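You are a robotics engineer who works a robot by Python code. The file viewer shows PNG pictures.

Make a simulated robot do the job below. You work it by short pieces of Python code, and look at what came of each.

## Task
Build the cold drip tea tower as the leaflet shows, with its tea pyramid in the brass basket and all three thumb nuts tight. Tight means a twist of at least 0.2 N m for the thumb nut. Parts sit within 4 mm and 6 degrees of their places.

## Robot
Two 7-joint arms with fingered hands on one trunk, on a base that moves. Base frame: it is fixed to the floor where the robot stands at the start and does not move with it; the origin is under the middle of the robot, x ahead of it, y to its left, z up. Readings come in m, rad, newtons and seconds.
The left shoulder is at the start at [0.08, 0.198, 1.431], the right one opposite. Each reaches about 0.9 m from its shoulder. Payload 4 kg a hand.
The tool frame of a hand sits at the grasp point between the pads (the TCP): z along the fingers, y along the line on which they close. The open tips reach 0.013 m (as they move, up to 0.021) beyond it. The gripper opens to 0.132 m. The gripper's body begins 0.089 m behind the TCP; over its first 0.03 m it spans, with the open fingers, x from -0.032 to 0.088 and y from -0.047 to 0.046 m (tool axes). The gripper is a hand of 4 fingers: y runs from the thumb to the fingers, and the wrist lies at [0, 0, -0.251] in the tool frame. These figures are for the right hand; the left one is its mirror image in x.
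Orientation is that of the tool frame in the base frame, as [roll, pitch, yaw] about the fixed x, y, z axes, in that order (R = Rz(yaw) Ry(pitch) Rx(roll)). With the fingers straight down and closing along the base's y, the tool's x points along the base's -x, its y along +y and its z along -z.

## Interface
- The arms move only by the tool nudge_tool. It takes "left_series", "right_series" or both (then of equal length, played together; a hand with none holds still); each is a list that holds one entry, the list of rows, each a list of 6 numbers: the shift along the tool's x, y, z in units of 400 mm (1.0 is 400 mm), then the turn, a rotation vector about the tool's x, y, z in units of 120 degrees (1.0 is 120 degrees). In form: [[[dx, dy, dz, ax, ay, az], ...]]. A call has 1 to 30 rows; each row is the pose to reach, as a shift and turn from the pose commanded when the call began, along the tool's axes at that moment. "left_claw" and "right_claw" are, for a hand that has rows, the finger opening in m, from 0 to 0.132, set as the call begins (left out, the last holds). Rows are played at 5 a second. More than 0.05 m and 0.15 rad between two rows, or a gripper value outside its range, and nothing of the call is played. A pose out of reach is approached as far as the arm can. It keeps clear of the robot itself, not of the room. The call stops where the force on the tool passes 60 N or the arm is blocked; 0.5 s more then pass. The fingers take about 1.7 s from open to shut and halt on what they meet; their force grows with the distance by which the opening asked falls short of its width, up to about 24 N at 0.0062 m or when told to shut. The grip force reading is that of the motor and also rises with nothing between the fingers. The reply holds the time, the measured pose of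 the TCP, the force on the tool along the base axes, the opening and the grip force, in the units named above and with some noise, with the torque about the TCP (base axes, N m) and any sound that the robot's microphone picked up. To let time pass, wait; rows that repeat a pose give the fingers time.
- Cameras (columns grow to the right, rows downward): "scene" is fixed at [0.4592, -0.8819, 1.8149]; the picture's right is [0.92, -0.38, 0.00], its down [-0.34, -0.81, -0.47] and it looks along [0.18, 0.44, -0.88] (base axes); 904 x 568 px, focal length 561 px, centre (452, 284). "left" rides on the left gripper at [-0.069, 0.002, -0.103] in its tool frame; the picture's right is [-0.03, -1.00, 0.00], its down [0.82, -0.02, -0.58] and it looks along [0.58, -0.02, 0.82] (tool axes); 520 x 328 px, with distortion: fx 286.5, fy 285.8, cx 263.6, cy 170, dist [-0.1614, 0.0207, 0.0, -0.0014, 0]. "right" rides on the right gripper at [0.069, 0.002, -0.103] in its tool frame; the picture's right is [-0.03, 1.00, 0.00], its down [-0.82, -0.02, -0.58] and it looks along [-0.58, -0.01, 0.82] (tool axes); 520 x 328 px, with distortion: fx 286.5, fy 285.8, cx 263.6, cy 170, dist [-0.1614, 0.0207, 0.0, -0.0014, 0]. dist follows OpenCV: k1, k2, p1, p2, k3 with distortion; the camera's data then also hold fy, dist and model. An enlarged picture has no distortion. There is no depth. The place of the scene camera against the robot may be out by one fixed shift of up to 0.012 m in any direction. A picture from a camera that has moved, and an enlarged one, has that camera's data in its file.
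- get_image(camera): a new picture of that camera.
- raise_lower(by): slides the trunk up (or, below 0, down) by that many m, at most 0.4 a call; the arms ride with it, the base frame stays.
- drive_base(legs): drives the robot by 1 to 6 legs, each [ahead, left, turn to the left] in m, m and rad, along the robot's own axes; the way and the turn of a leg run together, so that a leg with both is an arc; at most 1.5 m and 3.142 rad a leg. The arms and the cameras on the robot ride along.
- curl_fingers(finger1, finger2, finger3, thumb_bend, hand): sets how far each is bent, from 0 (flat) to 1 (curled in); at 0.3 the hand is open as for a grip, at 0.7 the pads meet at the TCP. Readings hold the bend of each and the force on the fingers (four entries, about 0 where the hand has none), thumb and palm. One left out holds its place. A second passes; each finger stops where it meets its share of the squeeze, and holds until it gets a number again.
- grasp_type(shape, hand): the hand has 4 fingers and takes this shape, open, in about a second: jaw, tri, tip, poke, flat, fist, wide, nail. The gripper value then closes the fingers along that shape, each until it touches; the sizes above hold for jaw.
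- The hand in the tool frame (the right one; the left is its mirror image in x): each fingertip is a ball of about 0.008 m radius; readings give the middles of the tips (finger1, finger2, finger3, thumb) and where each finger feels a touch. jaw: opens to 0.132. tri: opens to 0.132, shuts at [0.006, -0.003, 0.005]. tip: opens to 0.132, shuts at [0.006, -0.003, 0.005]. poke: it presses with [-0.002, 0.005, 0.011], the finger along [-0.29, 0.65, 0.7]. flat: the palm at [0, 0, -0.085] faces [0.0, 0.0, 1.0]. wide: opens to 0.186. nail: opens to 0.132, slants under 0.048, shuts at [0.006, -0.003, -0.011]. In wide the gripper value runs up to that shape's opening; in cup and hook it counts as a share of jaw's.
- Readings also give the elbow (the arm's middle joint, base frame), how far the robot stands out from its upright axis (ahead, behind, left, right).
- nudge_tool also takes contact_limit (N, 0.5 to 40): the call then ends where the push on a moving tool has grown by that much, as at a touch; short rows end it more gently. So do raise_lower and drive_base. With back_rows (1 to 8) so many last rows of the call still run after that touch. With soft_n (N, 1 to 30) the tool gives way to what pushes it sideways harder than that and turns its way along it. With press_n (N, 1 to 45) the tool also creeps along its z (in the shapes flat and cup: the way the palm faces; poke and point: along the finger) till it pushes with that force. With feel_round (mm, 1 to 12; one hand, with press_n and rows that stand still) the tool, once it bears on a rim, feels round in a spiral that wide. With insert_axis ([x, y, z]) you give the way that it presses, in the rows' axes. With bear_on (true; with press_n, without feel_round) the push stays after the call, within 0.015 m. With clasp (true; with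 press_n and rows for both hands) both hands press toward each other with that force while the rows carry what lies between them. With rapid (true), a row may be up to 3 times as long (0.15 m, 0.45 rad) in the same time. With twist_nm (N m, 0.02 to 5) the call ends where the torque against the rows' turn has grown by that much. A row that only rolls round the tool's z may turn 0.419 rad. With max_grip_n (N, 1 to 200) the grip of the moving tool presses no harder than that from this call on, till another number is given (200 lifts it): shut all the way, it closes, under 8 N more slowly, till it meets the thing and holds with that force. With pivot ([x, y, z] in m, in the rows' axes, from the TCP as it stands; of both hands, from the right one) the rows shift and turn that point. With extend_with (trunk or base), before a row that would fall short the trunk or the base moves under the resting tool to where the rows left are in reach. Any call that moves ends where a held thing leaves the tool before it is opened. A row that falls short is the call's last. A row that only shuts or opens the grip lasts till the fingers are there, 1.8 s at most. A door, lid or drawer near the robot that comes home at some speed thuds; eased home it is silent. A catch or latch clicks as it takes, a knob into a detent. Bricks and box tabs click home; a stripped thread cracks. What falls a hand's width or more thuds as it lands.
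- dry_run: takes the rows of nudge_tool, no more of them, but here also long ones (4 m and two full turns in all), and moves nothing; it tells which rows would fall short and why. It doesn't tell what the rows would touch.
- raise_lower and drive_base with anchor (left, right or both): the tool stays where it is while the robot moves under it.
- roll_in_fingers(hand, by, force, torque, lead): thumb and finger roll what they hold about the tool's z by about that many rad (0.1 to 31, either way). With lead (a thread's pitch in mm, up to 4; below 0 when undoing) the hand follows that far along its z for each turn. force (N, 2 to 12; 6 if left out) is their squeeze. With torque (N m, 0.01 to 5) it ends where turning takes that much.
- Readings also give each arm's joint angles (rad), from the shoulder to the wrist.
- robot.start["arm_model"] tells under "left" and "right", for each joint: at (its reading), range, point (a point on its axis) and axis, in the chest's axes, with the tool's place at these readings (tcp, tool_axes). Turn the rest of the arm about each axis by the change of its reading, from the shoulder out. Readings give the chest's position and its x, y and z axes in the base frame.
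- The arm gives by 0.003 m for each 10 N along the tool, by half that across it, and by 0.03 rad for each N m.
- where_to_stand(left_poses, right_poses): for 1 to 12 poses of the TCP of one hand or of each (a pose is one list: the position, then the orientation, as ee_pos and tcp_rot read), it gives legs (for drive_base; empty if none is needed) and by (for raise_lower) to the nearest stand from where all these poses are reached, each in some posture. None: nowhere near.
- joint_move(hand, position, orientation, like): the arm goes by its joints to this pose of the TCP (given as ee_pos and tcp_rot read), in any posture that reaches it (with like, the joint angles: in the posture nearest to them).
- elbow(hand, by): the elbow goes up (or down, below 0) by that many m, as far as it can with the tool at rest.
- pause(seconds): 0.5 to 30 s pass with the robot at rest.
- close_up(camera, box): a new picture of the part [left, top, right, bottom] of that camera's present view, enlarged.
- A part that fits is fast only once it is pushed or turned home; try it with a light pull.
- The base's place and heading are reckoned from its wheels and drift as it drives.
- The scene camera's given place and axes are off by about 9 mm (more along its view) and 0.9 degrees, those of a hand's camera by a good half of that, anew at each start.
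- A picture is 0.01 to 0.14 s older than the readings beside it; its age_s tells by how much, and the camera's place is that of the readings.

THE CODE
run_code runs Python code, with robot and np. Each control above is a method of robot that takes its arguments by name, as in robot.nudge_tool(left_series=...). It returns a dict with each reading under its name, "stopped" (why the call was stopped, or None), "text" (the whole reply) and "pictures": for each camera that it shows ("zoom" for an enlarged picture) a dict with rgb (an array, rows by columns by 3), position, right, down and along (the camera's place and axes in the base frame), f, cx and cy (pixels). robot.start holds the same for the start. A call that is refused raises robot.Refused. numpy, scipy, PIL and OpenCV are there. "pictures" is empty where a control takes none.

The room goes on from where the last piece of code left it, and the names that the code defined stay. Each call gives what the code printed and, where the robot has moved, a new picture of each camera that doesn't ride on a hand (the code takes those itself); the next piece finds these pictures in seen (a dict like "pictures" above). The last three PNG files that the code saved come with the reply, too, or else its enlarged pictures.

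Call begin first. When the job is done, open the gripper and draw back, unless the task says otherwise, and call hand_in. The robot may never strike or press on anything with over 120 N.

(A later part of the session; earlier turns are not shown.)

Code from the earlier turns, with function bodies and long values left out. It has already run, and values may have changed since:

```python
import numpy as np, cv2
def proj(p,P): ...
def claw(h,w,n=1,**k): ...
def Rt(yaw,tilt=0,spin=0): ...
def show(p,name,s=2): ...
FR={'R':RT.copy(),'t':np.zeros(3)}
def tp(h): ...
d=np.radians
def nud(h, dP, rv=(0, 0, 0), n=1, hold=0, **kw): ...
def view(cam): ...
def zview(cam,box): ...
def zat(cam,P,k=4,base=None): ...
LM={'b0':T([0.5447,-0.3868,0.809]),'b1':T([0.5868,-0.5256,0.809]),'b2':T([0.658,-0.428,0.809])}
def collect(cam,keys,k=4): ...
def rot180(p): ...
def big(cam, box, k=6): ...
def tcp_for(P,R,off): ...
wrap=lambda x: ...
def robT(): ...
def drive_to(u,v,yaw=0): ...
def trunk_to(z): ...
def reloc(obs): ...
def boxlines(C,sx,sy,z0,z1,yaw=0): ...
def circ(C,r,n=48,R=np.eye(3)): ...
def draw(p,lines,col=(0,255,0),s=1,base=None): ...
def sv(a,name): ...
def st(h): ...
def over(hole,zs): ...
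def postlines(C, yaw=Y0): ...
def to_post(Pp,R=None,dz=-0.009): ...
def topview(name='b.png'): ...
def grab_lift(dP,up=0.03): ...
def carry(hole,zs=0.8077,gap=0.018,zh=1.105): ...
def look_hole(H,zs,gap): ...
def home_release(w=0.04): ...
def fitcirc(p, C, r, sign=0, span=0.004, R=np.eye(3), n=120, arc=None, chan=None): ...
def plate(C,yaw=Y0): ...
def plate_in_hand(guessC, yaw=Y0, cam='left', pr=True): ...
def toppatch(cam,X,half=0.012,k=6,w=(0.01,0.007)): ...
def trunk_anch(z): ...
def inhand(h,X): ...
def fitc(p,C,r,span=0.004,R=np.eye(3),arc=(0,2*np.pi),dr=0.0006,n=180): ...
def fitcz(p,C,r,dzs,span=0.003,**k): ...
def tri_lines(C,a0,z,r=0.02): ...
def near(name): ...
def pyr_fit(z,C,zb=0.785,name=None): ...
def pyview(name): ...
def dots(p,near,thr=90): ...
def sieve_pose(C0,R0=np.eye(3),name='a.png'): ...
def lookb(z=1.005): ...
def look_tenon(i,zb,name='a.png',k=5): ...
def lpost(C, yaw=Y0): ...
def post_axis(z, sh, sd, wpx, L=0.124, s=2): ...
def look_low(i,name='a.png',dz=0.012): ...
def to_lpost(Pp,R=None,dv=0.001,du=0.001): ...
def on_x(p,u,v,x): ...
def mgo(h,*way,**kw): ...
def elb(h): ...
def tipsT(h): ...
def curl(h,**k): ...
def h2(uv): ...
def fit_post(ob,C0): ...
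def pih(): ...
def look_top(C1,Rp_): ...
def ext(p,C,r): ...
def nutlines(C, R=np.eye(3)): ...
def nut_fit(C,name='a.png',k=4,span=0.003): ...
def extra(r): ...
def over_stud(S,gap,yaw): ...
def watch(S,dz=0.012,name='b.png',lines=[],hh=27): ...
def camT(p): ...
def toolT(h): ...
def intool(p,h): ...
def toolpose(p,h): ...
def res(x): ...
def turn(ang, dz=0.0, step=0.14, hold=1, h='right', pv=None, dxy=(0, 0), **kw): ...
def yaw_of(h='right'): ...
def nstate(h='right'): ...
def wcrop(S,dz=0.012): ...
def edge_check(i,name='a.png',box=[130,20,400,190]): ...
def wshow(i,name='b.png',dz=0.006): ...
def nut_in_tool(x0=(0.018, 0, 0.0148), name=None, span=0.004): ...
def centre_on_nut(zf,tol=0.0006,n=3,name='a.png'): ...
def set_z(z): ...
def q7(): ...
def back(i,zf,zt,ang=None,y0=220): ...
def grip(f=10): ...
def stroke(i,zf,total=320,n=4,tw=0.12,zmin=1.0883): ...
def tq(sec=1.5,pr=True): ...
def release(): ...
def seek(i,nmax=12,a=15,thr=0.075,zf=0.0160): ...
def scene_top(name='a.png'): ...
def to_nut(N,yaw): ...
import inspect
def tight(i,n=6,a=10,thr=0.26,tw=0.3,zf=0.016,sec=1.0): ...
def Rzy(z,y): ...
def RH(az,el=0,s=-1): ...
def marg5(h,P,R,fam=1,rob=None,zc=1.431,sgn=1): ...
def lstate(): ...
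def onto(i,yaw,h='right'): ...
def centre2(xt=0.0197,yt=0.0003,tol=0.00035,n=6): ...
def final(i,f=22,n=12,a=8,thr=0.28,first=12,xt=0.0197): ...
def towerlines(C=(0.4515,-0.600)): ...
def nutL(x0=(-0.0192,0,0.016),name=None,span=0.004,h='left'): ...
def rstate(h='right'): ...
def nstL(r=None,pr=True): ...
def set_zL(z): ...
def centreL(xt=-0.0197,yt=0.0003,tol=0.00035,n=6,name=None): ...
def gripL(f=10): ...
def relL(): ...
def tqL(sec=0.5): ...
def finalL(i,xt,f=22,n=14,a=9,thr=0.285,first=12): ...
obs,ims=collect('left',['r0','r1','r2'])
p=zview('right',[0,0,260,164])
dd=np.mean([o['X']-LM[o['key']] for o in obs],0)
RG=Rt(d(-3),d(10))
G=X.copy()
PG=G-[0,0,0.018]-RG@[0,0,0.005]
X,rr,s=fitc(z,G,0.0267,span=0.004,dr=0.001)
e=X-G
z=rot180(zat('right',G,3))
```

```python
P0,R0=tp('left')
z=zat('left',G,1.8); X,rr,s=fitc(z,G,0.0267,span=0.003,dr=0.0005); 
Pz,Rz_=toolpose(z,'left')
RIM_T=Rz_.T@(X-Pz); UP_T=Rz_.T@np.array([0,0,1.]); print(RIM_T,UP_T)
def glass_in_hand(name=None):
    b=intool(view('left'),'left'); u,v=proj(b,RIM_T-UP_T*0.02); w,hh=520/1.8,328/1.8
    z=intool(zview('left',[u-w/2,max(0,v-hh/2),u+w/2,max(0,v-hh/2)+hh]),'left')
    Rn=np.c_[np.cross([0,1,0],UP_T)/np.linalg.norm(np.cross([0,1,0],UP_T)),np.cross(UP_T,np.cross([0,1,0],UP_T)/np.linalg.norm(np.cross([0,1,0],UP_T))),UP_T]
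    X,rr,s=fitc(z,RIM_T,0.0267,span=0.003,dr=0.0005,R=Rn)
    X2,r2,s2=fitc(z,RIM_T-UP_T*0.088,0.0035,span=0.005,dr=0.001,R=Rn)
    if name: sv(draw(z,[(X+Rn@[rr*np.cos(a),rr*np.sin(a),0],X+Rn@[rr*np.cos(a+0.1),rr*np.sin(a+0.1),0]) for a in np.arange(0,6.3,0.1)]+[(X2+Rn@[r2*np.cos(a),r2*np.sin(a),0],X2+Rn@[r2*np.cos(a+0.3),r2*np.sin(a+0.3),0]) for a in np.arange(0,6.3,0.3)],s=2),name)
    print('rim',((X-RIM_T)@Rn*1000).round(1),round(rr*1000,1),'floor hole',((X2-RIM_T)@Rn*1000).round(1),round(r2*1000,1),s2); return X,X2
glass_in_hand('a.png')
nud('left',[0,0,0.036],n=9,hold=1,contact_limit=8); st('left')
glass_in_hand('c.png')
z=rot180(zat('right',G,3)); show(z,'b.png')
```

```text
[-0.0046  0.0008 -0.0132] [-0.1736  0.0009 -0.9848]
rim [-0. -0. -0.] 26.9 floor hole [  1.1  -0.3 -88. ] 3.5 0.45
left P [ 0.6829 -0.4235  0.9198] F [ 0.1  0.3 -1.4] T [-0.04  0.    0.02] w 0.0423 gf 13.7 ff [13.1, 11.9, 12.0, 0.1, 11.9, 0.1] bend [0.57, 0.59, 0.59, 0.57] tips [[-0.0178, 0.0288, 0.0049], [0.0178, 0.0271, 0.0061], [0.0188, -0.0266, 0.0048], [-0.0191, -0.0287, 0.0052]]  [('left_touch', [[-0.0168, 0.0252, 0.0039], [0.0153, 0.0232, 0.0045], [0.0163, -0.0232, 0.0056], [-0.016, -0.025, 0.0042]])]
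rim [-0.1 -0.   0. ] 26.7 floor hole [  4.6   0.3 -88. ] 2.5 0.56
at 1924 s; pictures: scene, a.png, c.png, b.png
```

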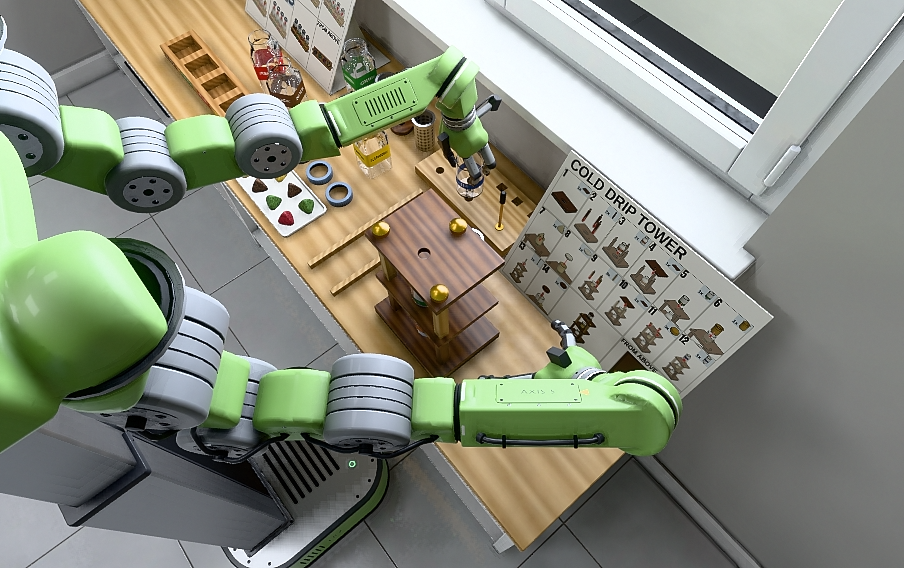

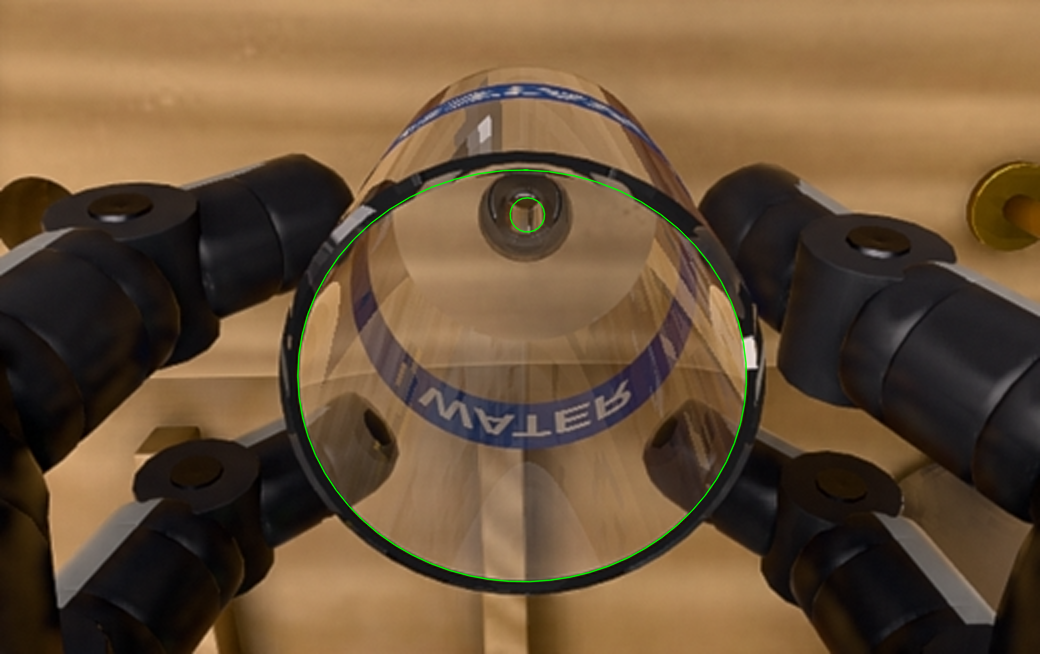

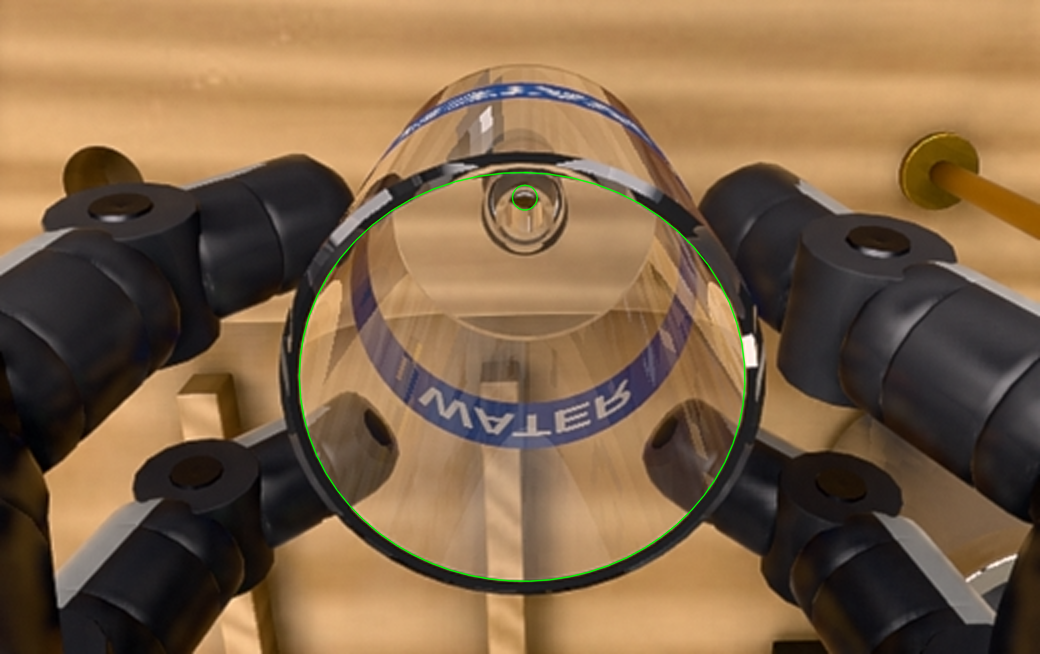

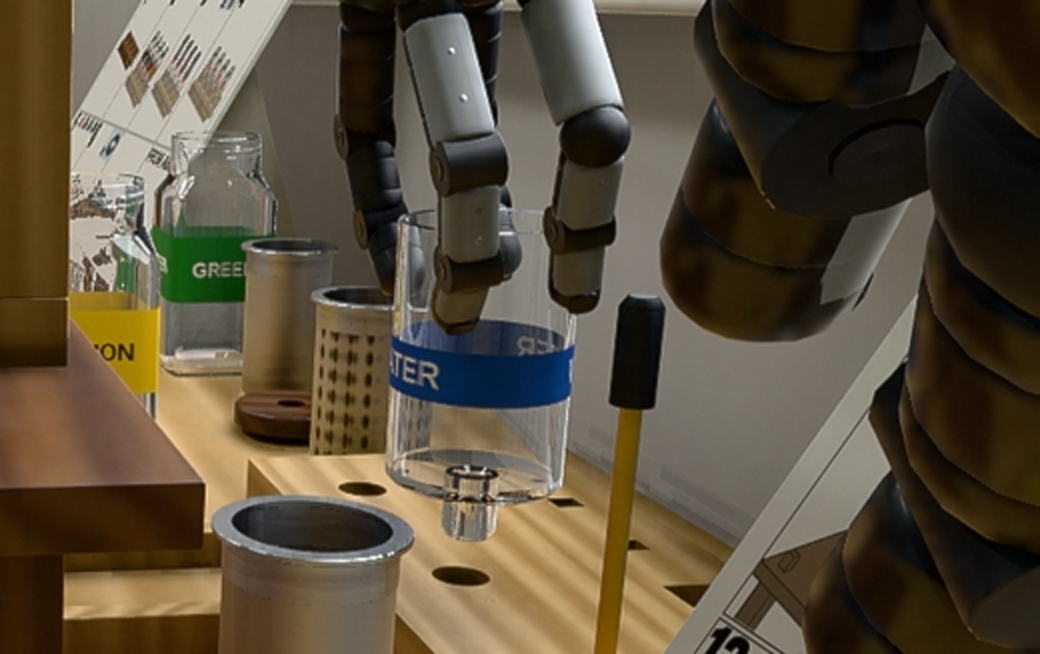

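```python
mgo('left',np.array([0.66,-0.41,0.97]),(np.array([0.56,-0.37,1.07]),Rt(d(-15),d(10))),step=0.025)
trunk_to(1.43)
RG2=Rt(d(-35),d(10))
HOLE=np.array([0.4332,-0.601,1.072])
def glass_tcp(bottom,R): return np.array(bottom)+[0,0,0.0906]-R@RIM_T
Pa=glass_tcp(HOLE+[0.02,0.16,0.047],RG2); Pb=glass_tcp(HOLE+[0.005,0.06,0.045],RG2)
print(tp('left')[0],Pa,Pb,[marg5('left',P,RG2)[0] for P in (Pa,Pb,glass_tcp(HOLE,RG2))])
print([ (yaw,[marg5('left',glass_tcp(HOLE+o,Rt(d(yaw),d(10))),Rt(d(yaw),d(10)))[0] for o in ([0.08,0.16,0.035],[0.05,0.09,0.032],[0.03,0.05,0.03],[0,0,0.027],[0,0,0])]) for yaw in (-15,-35,-50)])
print(tp('right')[0])
```

```text
left at [ 0.5608 -0.3707  1.0699] err mm [-0.8  0.7  0.1] deg [ 0.  -0.   0.2] F [-0.3 -0.1  0.5] w 0.0423
trunk None  1.4252
[ 0.5606 -0.3704  1.1723] [ 0.4509 -0.4403  1.1958] [ 0.4359 -0.5403  1.1938] [-9, 0.03, 0.26]
[(-15, [0.04, 0.11, 0.15, 0.15, 0.25]), (-35, [0.05, 0.09, 0.14, 0.18, 0.26]), (-50, [-0.05, -0.01, 0.09, 0.19, 0.25])]
[ 0.465  -0.8143  1.0851]
at 1929 s; pictures: scene
```

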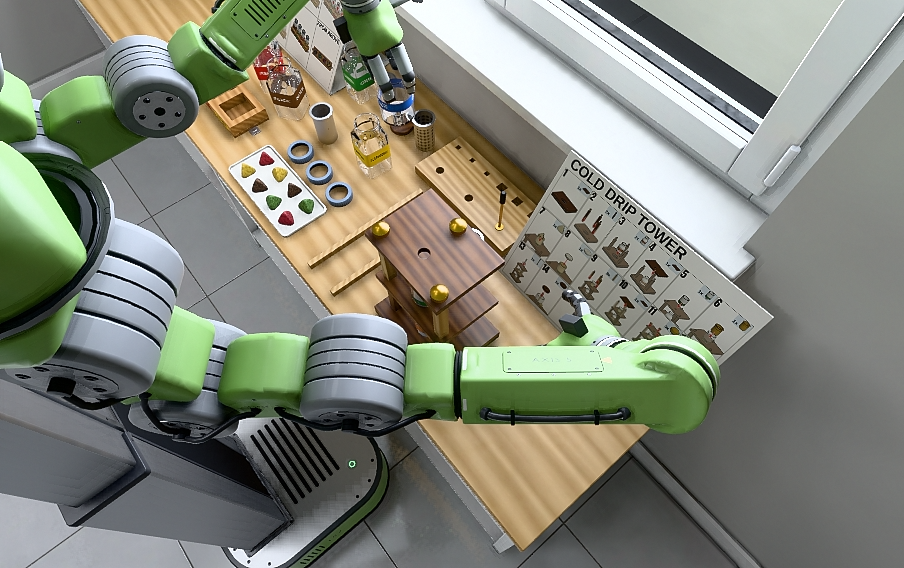

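```python
RG2=Rt(d(-25),d(10))
mgo('left',(glass_tcp(HOLE+[0.10,0.17,0.034],Rt(d(-15),d(10))),Rt(d(-15),d(10))),(glass_tcp(HOLE+[0.05,0.085,0.032],RG2),RG2),(glass_tcp(HOLE+[0.022,0.042,0.031],RG2),RG2),step=0.015,contact_limit=4)
glass_in_hand()
z=zat('left',HOLE,3); sv(draw(z,circ(HOLE,0.01),s=2),'a.png')
z=rot180(zat('right',HOLE+[0,0,0.03],2.5)); sv(draw(z,circ(HOLE,0.01),s=2),'b.png')
p=view('left'); sv(draw(p,plate(np.array([0.4522,-0.601,1.072])),s=2),'c.png')
```

```text
left at [ 0.4527 -0.5576  1.1787] err mm [ 0.1 -1.2  1.1] deg [ 0.1 -0.1 -0.2] F [ 0.8 -0.2 -0.8] w 0.0423
rim [-0.4 -0.  -0. ] 26.7 floor hole [  5.1   3.8 -88. ] 4.2 0.36
at 1939 s; pictures: scene, a.png, b.png, c.png
```

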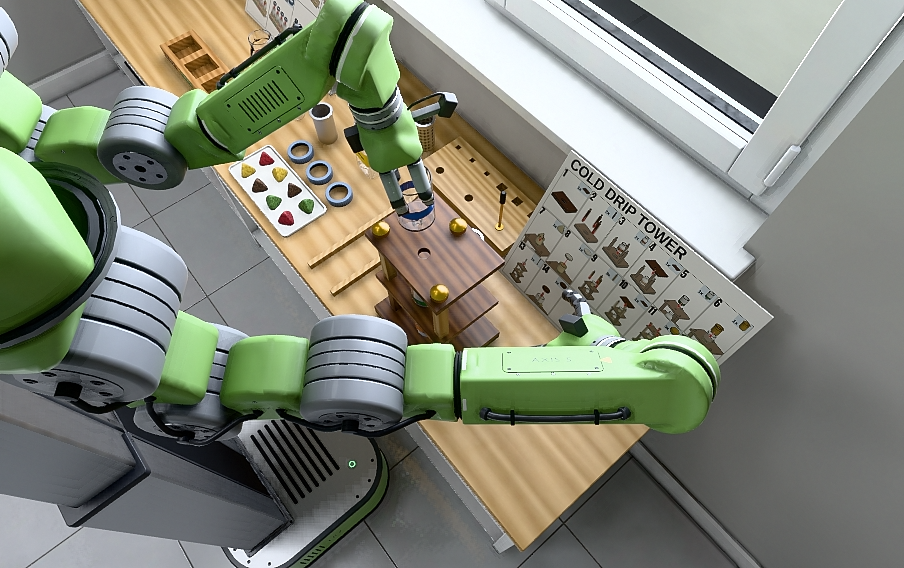

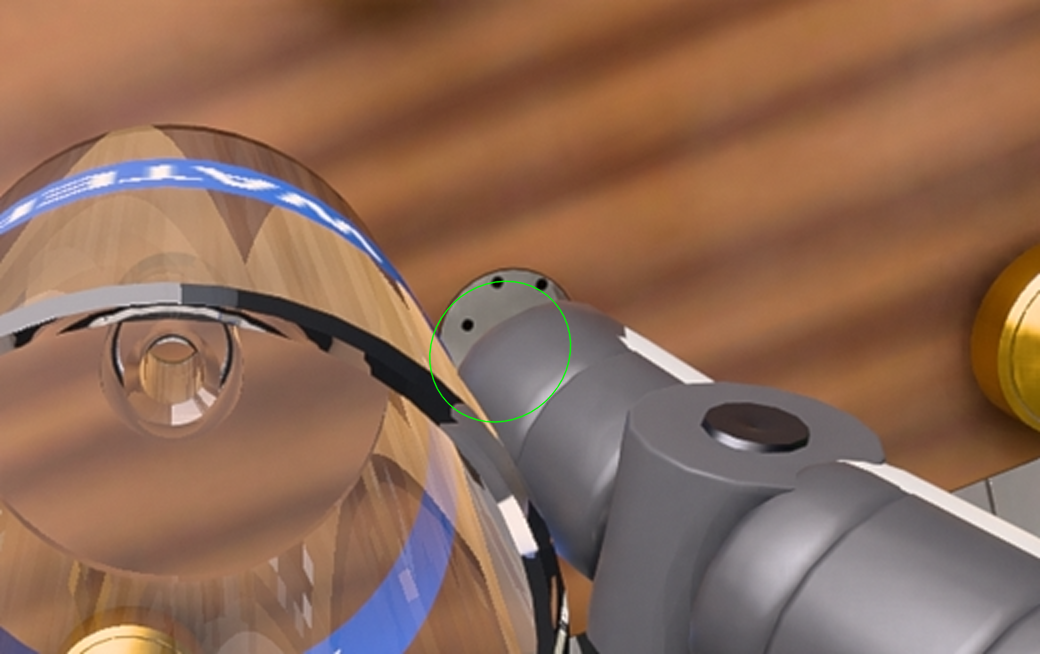

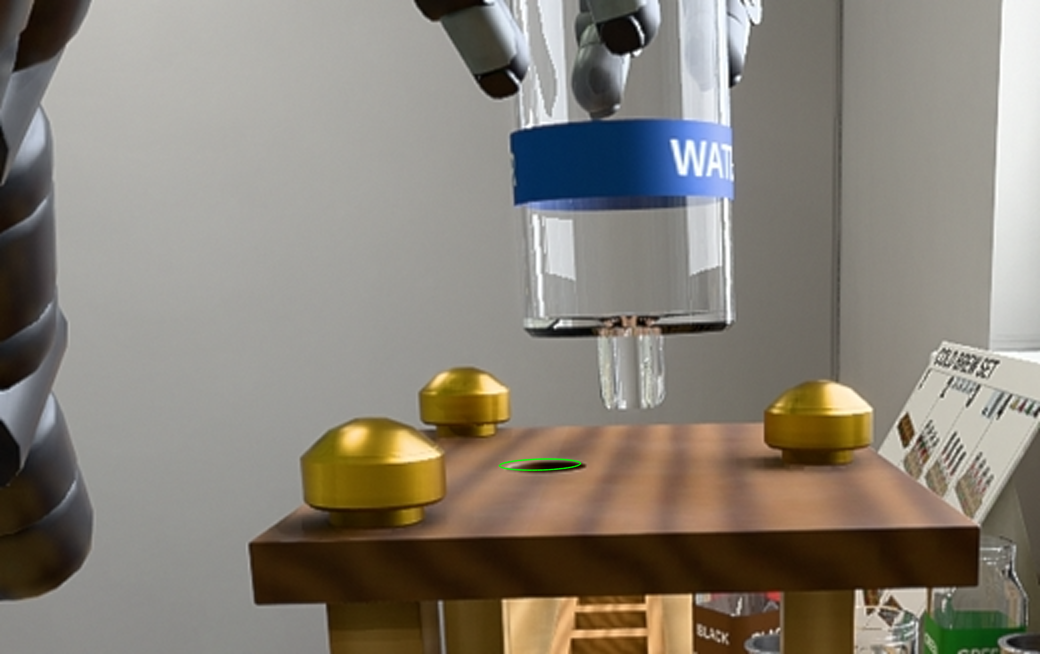

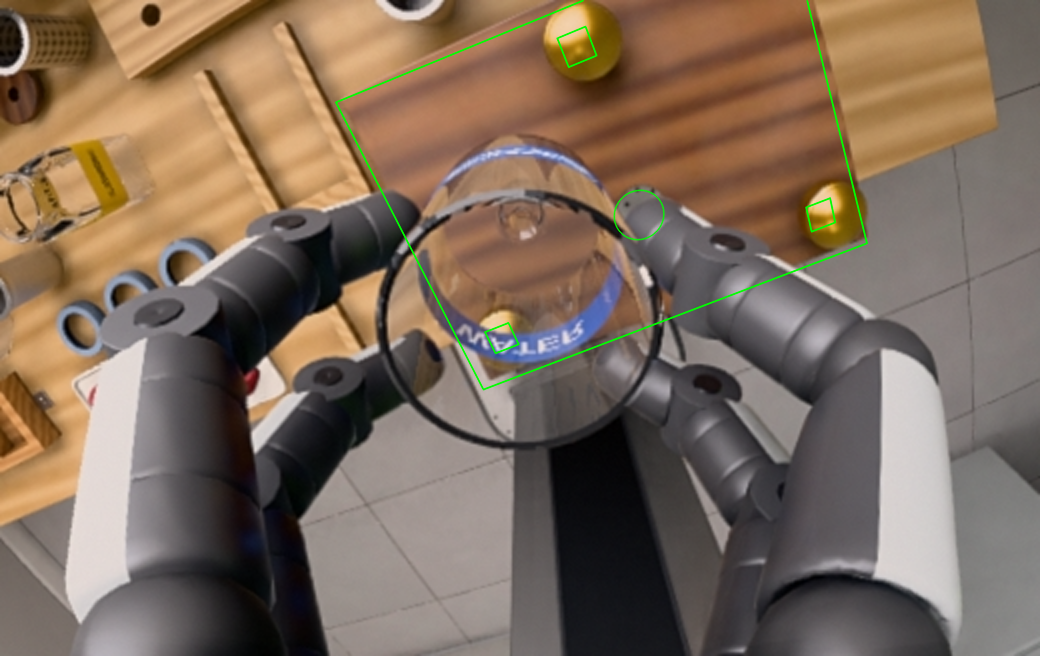

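```python
HOLEL=np.array([0.4345,-0.6028,1.072])
mgo('left',(glass_tcp(HOLEL+[0,0,0.030],RG2),RG2),(glass_tcp(HOLEL+[0,0,0.024],RG2),RG2),step=0.008,contact_limit=3)
z=zat('left',HOLE,5); sv(draw(z,circ(HOLEL,0.01),s=2),'a.png')
z=rot180(zat('right',HOLE+[0,0,0.012],6)); show(z,'b.png')
z=zat('scene',HOLE+[0,0,0.01],6); sv(draw(z,circ(HOLE,0.01),s=1),'c.png')
```

```text
left at [ 0.4322 -0.6029  1.1739] err mm [-0.1  0.4 -1.1] deg [ 0.1 -0.1  0.3] F [-0.8 -0.2 -1.2] w 0.042
at 1942 s; pictures: scene, a.png, b.png, c.png
```

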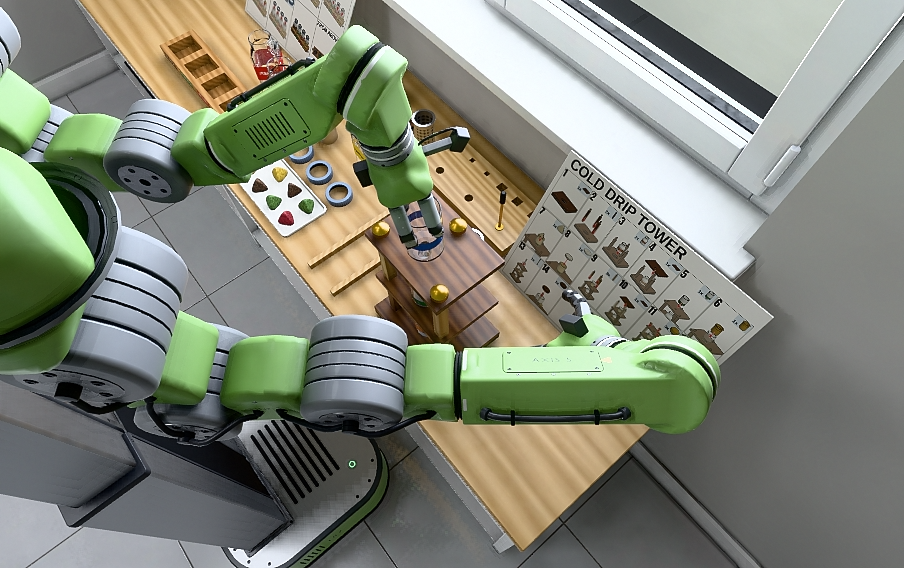

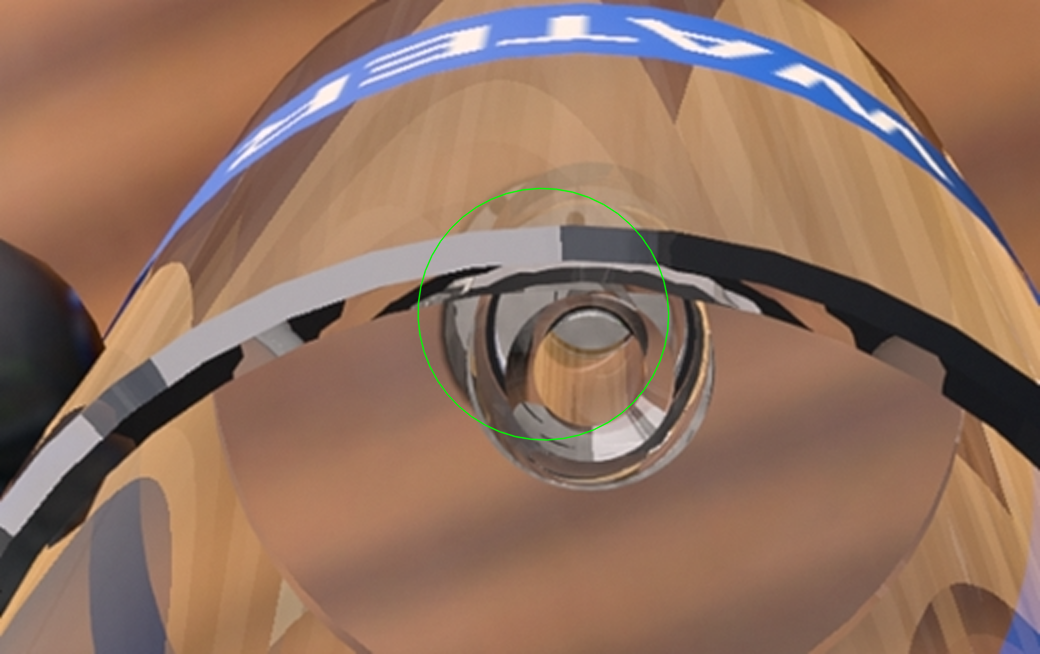

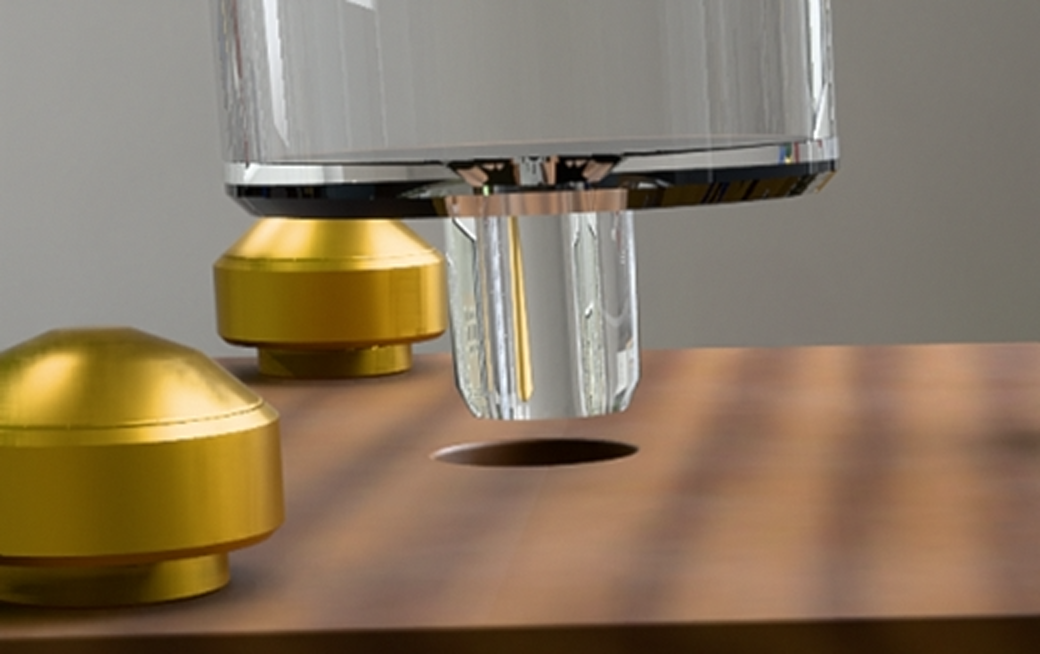

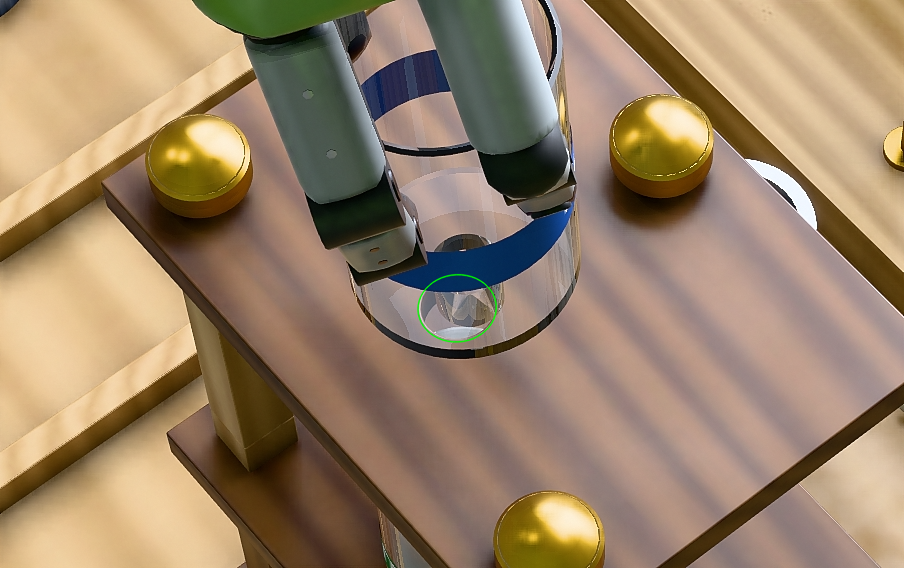

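```python
z=zat('left',HOLE,3.2); Pz,Rz_=toolpose(z,'left')
rim=Pz+Rz_@RIM_T; up=Rz_@UP_T; print(rim,up,rim-up*0.11,tp('left'))
L=circ(rim,0.0267)+circ(rim-up*0.088,0.0267)+circ(rim-up*0.088,0.0035)+circ(rim-up*0.11,0.003)
sv(draw(z,L,s=2),'a.png'); glass_in_hand('b.png')
```

```text
[ 0.4328 -0.6054  1.1861] [0.005  0.0033 1.    ] [ 0.4323 -0.6058  1.0761] (array([ 0.4322, -0.6029,  1.1739]), array([[-0.891 ,  0.427 ,  0.1546],
       [ 0.4202,  0.9043, -0.0758],
       [-0.1721, -0.0026, -0.9851]]))
rim [-0.4 -0.  -0. ] 26.7 floor hole [  2.5   0.2 -88. ] 4.2 0.43
at 1942 s; pictures: a.png, b.png
```

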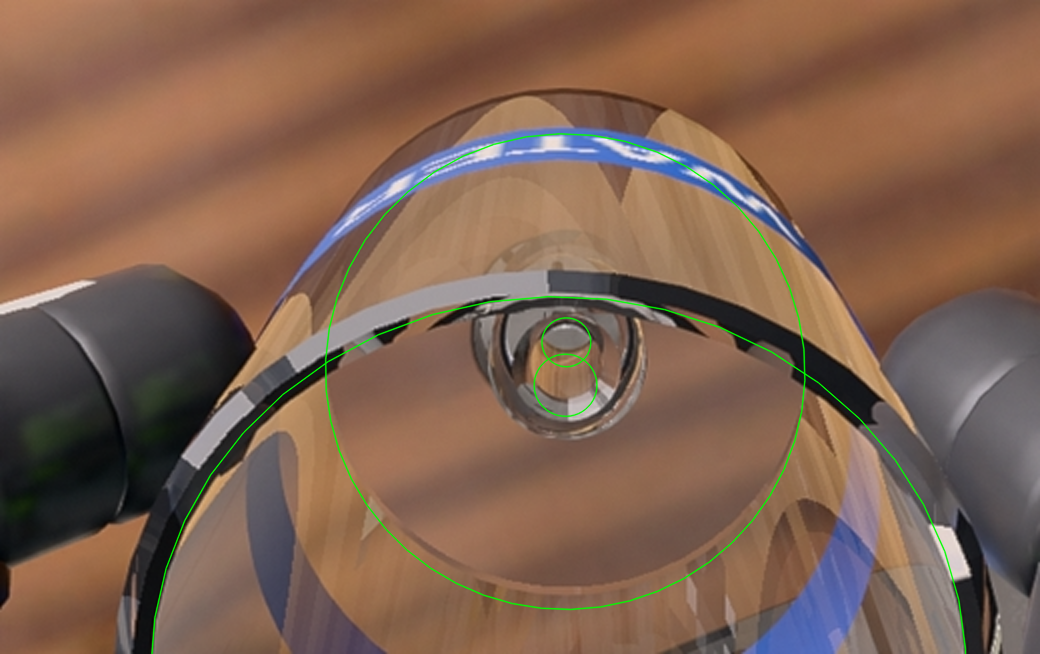

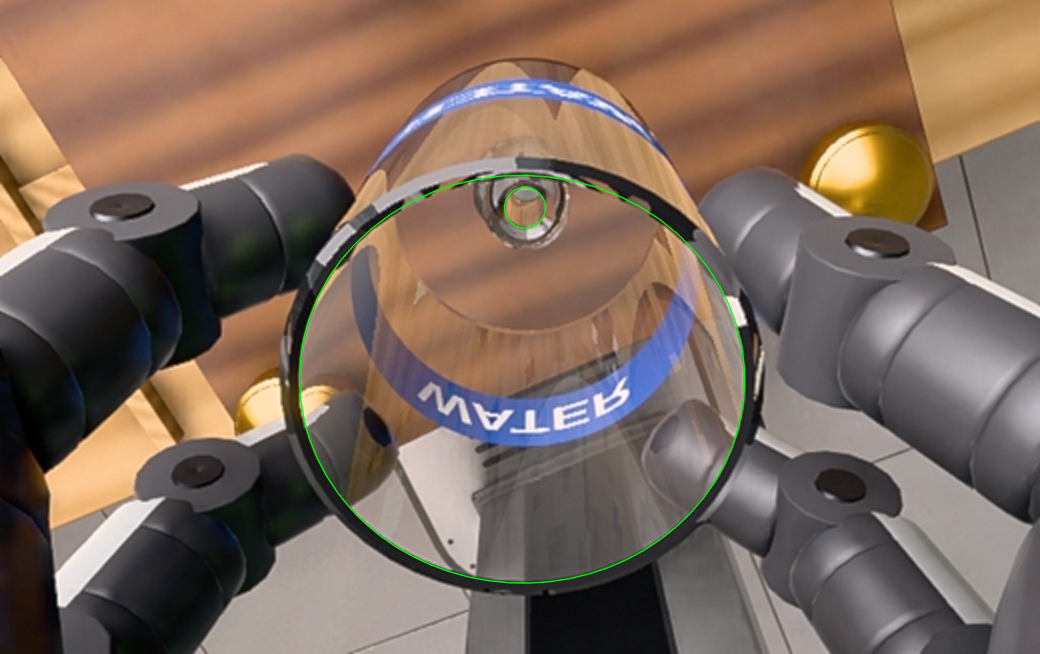

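```python
nud('left',[-0.0016,0.0018,-0.001],hold=2)
z=rot180(zat('right',HOLE+[0,0,0.012],6)); show(z,'c.png')
r=nud('left',[0,0,-0.012],n=8,hold=1,contact_limit=2.5); st('left')
z=zat('left',HOLE,5); show(z,'a.png')
z=rot180(zat('right',HOLE+[0,0,0.012],6)); show(z,'b.png')
```

```text
! stopped in row 5 (left hand): the force on the tool changed by as much as was asked; the commanded pose now lies on the row's line, as far along as the tool got stopped in row 5 (left hand): the force on the tool changed by as much as was asked; the commanded pose now lies on the row's line, as far along as the tool got
left P [ 0.4294 -0.6025  1.1675] F [-0.6  0.8 -0.4] T [-0.01  0.03  0.  ] w 0.042 gf 13.8 ff [14.3, 13.5, 14.9, 0.0, 13.7, 0.0] bend [0.57, 0.59, 0.59, 0.57] tips [[-0.0178, 0.0288, 0.0049], [0.0178, 0.0271, 0.0061], [0.0188, -0.0266, 0.0048], [-0.0184, -0.0285, 0.0049]] stopped in row 5 (left hand): the force on the tool changed by as much as was asked; the commanded pose now lies on the row's line, as far along as the tool got [('left_touch', [[-0.0164, 0.0254, 0.0052], [0.0159, 0.0224, 0.0048], [0.0162, -0.0231, 0.0043], [-0.0162, -0.0246, 0.0041]])]
at 1945 s; pictures: scene, c.png, a.png, b.png
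```

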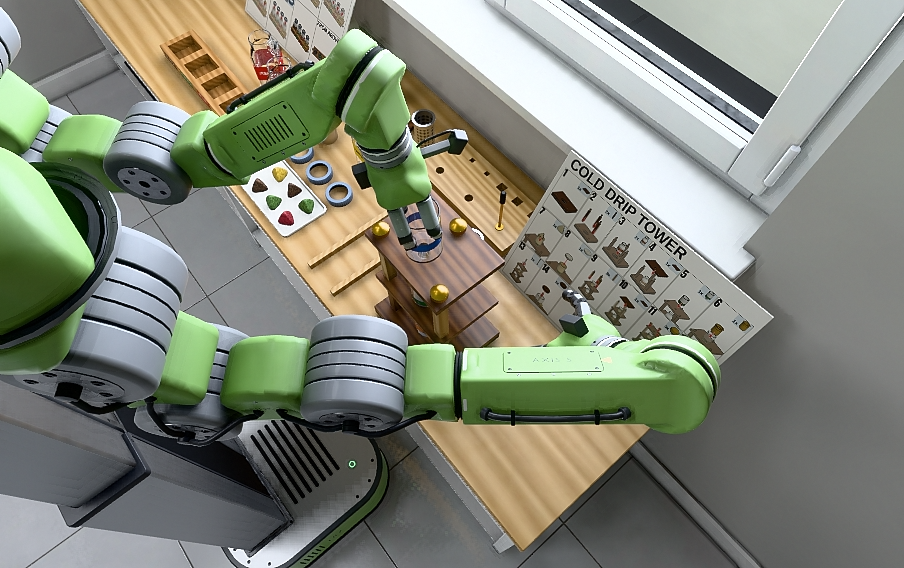

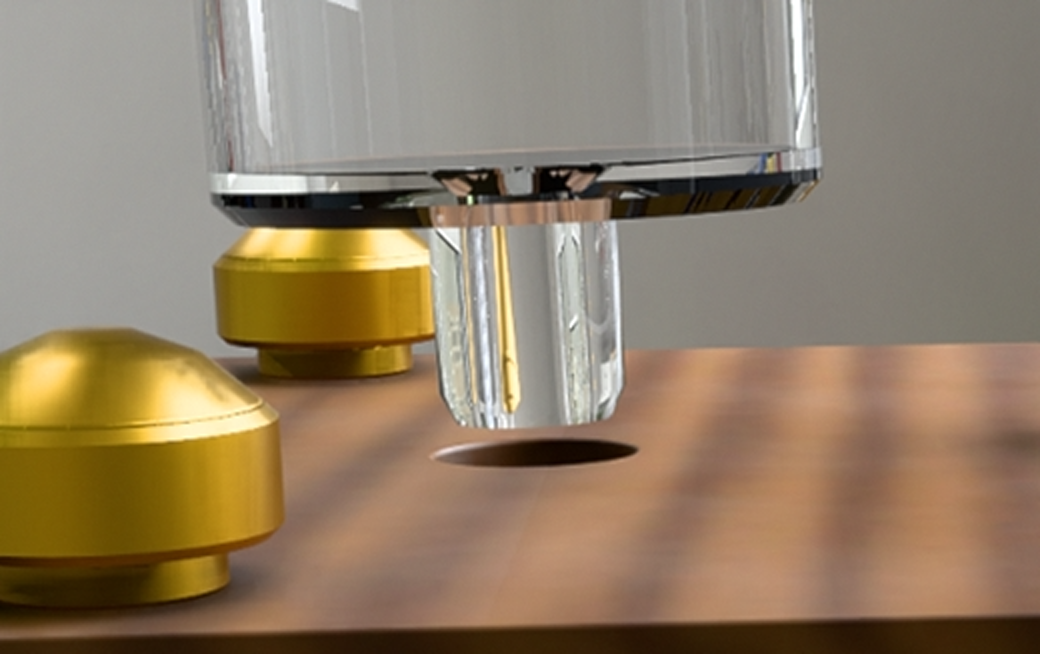

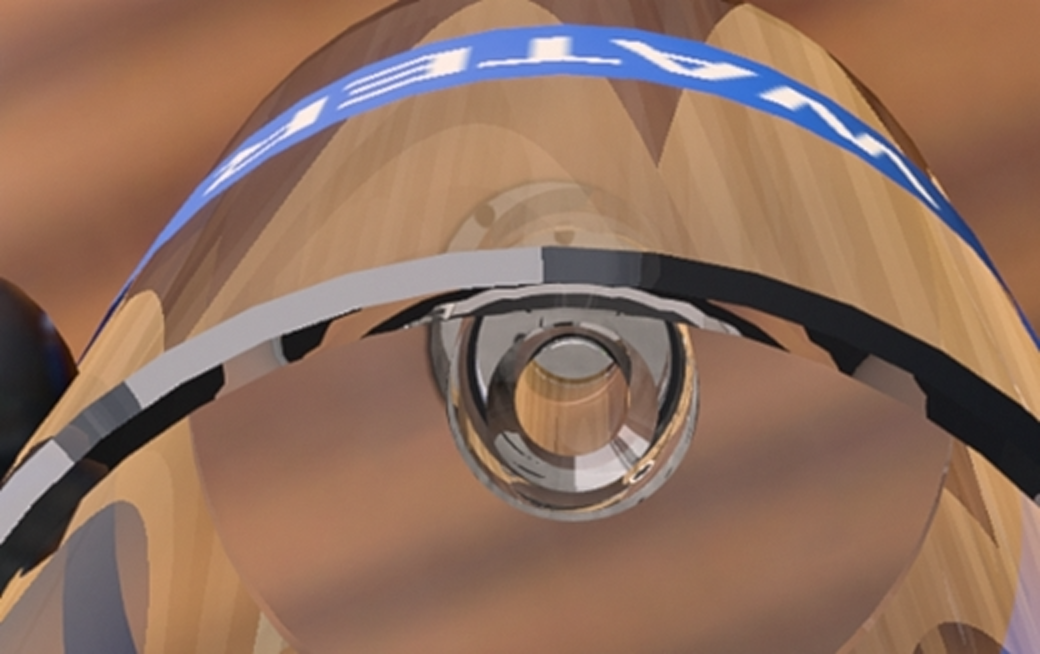

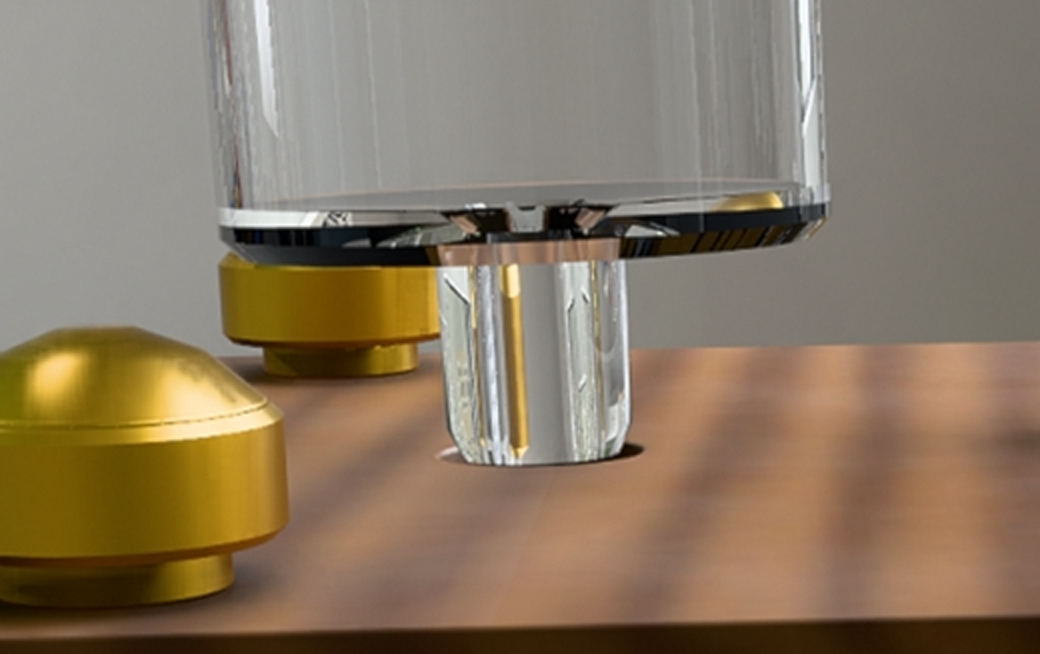

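```python
nud('left',[0.0005,0.0018,0.0005],hold=2); st('left')
r=nud('left',[0,0,-0.010],n=8,hold=1,contact_limit=2.5); st('left')
z=zat('left',HOLE,5); show(z,'a.png')
z=rot180(zat('right',HOLE+[0,0,0.012],6)); show(z,'b.png')
```

```text
left P [ 0.4311 -0.6006  1.1681] F [-0.8 -0.4 -1. ] T [-0.03 -0.01  0.  ] w 0.042 gf 14.0 ff [14.4, 13.4, 14.6, 0.1, 13.7, 0.0] bend [0.57, 0.59, 0.59, 0.57] tips [[-0.0178, 0.0288, 0.0049], [0.0178, 0.0271, 0.0061], [0.0188, -0.0266, 0.0048], [-0.0184, -0.0285, 0.0049]]  [('left_touch', [[-0.0151, 0.024, 0.0053], [0.0161, 0.0231, 0.0044], [0.0156, -0.0232, 0.0044], [-0.0156, -0.0254, 0.0039]])]
left P [ 0.4306 -0.6019  1.1583] F [-0.7 -0.1 -1.2] T [0.   0.01 0.02] w 0.0421 gf 14.0 ff [14.2, 14.2, 15.0, 0.0, 14.1, 0.0] bend [0.57, 0.59, 0.59, 0.57] tips [[-0.0178, 0.0288, 0.0049], [0.0178, 0.0271, 0.0061], [0.0188, -0.0266, 0.0048], [-0.0184, -0.0285, 0.0049]]  [('left_touch', [[-0.0159, 0.0242, 0.0053], [0.0163, 0.0225, 0.0054], [0.0159, -0.0228, 0.0053], [-0.0156, -0.025, 0.0044]])]
at 1948 s; pictures: scene, a.png, b.png
```

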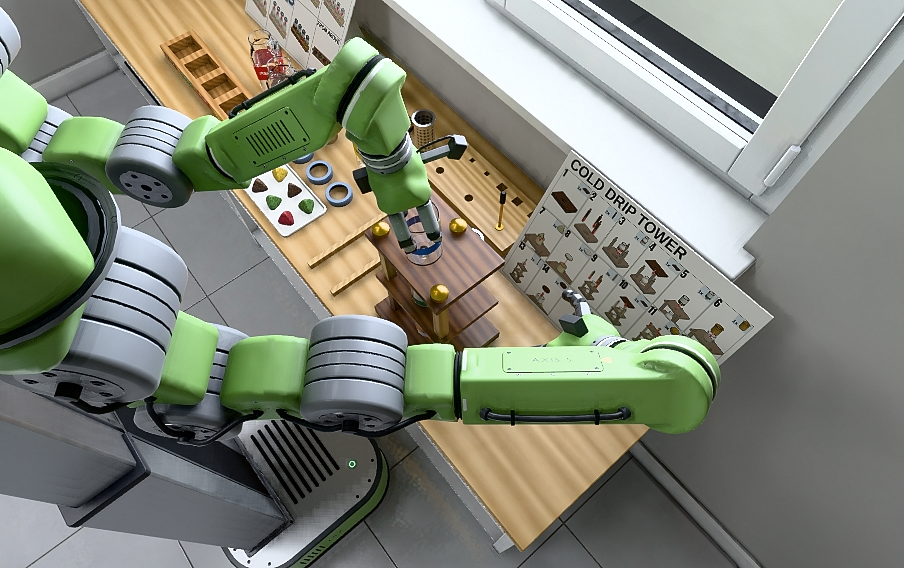

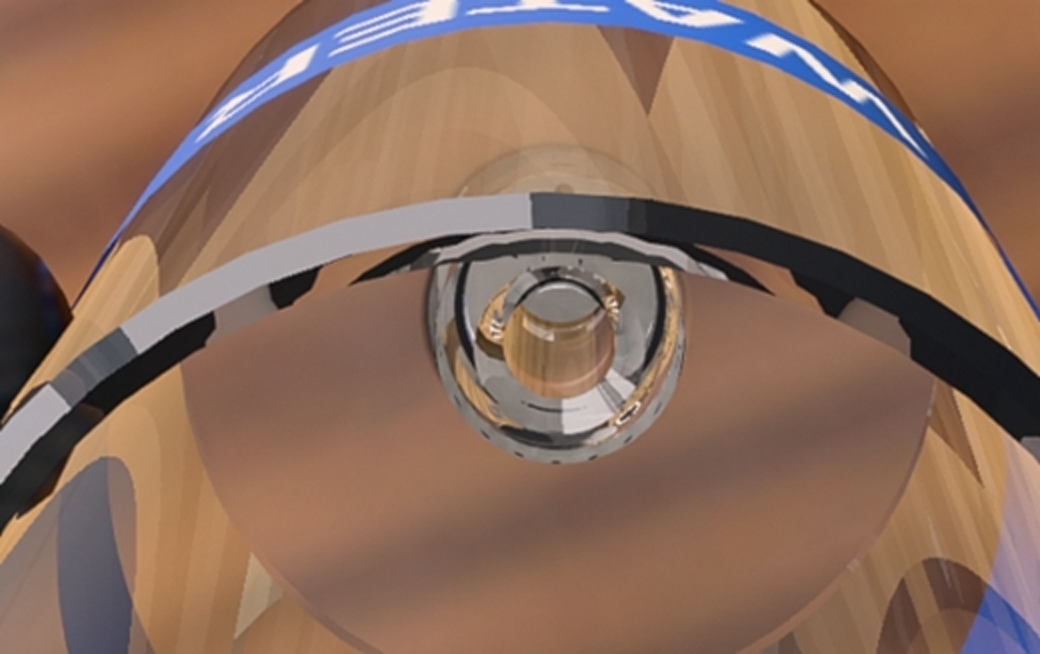

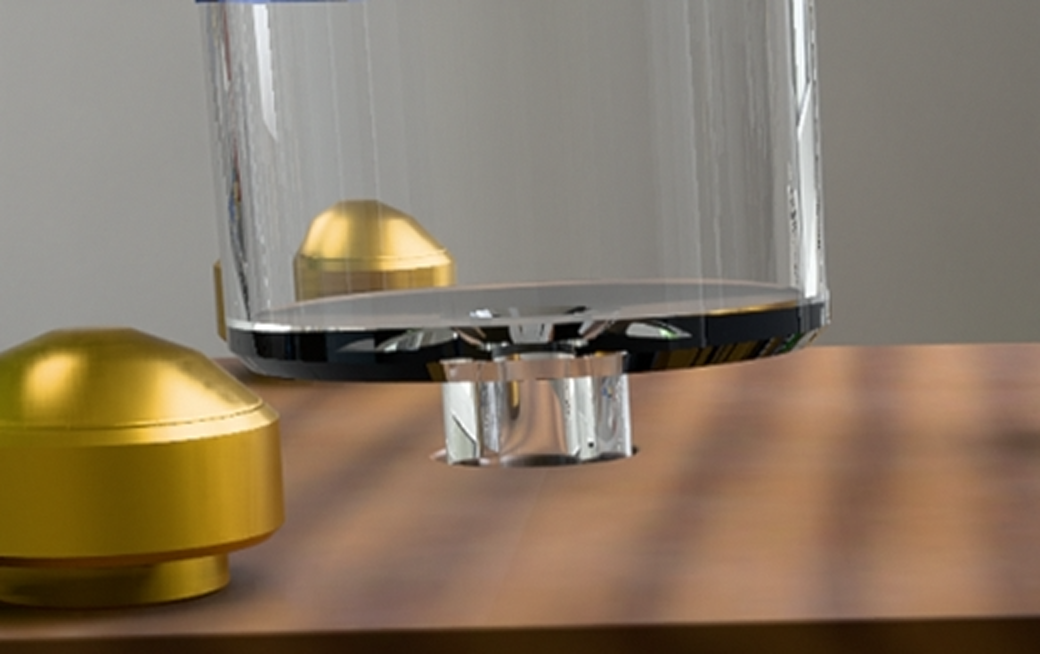

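```python
fw=np.array([np.cos(d(-25)),np.sin(d(-25)),0]); ax=np.cross([0,0,1],fw)
nud('left',fw*0.0019+[0,0.0003,0],rv=ax*d(1.4),n=2,hold=1); st('left')
r=nud('left',[0,0,-0.013],n=12,hold=1,contact_limit=2.5); st('left')
z=rot180(zat('right',HOLE+[0,0,0.012],6)); show(z,'b.png')
if r['stopped'] and tp('left')[0][2]<1.152:
    claw('left',0.046,2); claw('left',0.056,2); claw('left',0.068,2); st('left')
    z=rot180(zat('right',HOLE+[0,0,0.04],3)); show(z,'a.png')
```

```text
left P [ 0.4315 -0.6012  1.1598] F [-0.4  0.8 -1.2] T [-0.01 -0.01 -0.01] w 0.0421 gf 14.0 ff [14.2, 14.3, 15.0, 0.0, 14.2, 0.0] bend [0.57, 0.59, 0.59, 0.57] tips [[-0.0178, 0.0288, 0.0049], [0.0178, 0.0271, 0.0061], [0.0188, -0.0266, 0.0048], [-0.0184, -0.0285, 0.0049]]  [('left_touch', [[-0.016, 0.0249, 0.0052], [0.0165, 0.0232, 0.0049], [0.0157, -0.0235, 0.0049], [-0.0156, -0.0255, 0.004]])]
  ! stopped in row 12 (left hand): the force on the tool changed by as much as was asked; the commanded pose now lies on the row's line, as far along as the tool got stopped in row 12 (left hand): the force on the tool changed by as much as was asked; the commanded pose now lies on the row's line, as far along as the tool got
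left P [ 0.4326 -0.6006  1.149 ] F [0.5 0.  0.7] T [ 0.04 -0.01  0.02] w 0.0422 gf 14.3 ff [14.4, 14.3, 15.2, 0.0, 14.3, 0.1] bend [0.57, 0.59, 0.59, 0.57] tips [[-0.0178, 0.0288, 0.0049], [0.0178, 0.0271, 0.0061], [0.0188, -0.0266, 0.0048], [-0.0184, -0.0285, 0.0049]] stopped in row 12 (left hand): the force on the tool changed by as much as was asked; the commanded pose now lies on the row's line, as far along as the tool got [('left_touch', [[-0.0161, 0.0247, 0.0046], [0.0158, 0.0226, 0.0049], [0.0161, -0.0229, 0.0048], [-0.0168, -0.0243, 0.0045]])]
left P [ 0.4325 -0.6005  1.1491] F [0.3 0.3 0. ] T [-0.01  0.01 -0.02] w 0.0676 gf 0.1 ff [0.0, 0.0, 0.0, 0.0, 0.0, 0.0] bend [0.49, 0.49, 0.5, 0.49] tips [[-0.0188, 0.0418, 0.005], [0.0173, 0.0415, 0.005], [0.0182, -0.0417, 0.0055], [-0.0191, -0.0419, 0.0044]]  []
at 1955 s; pictures: scene, b.png, a.png
```

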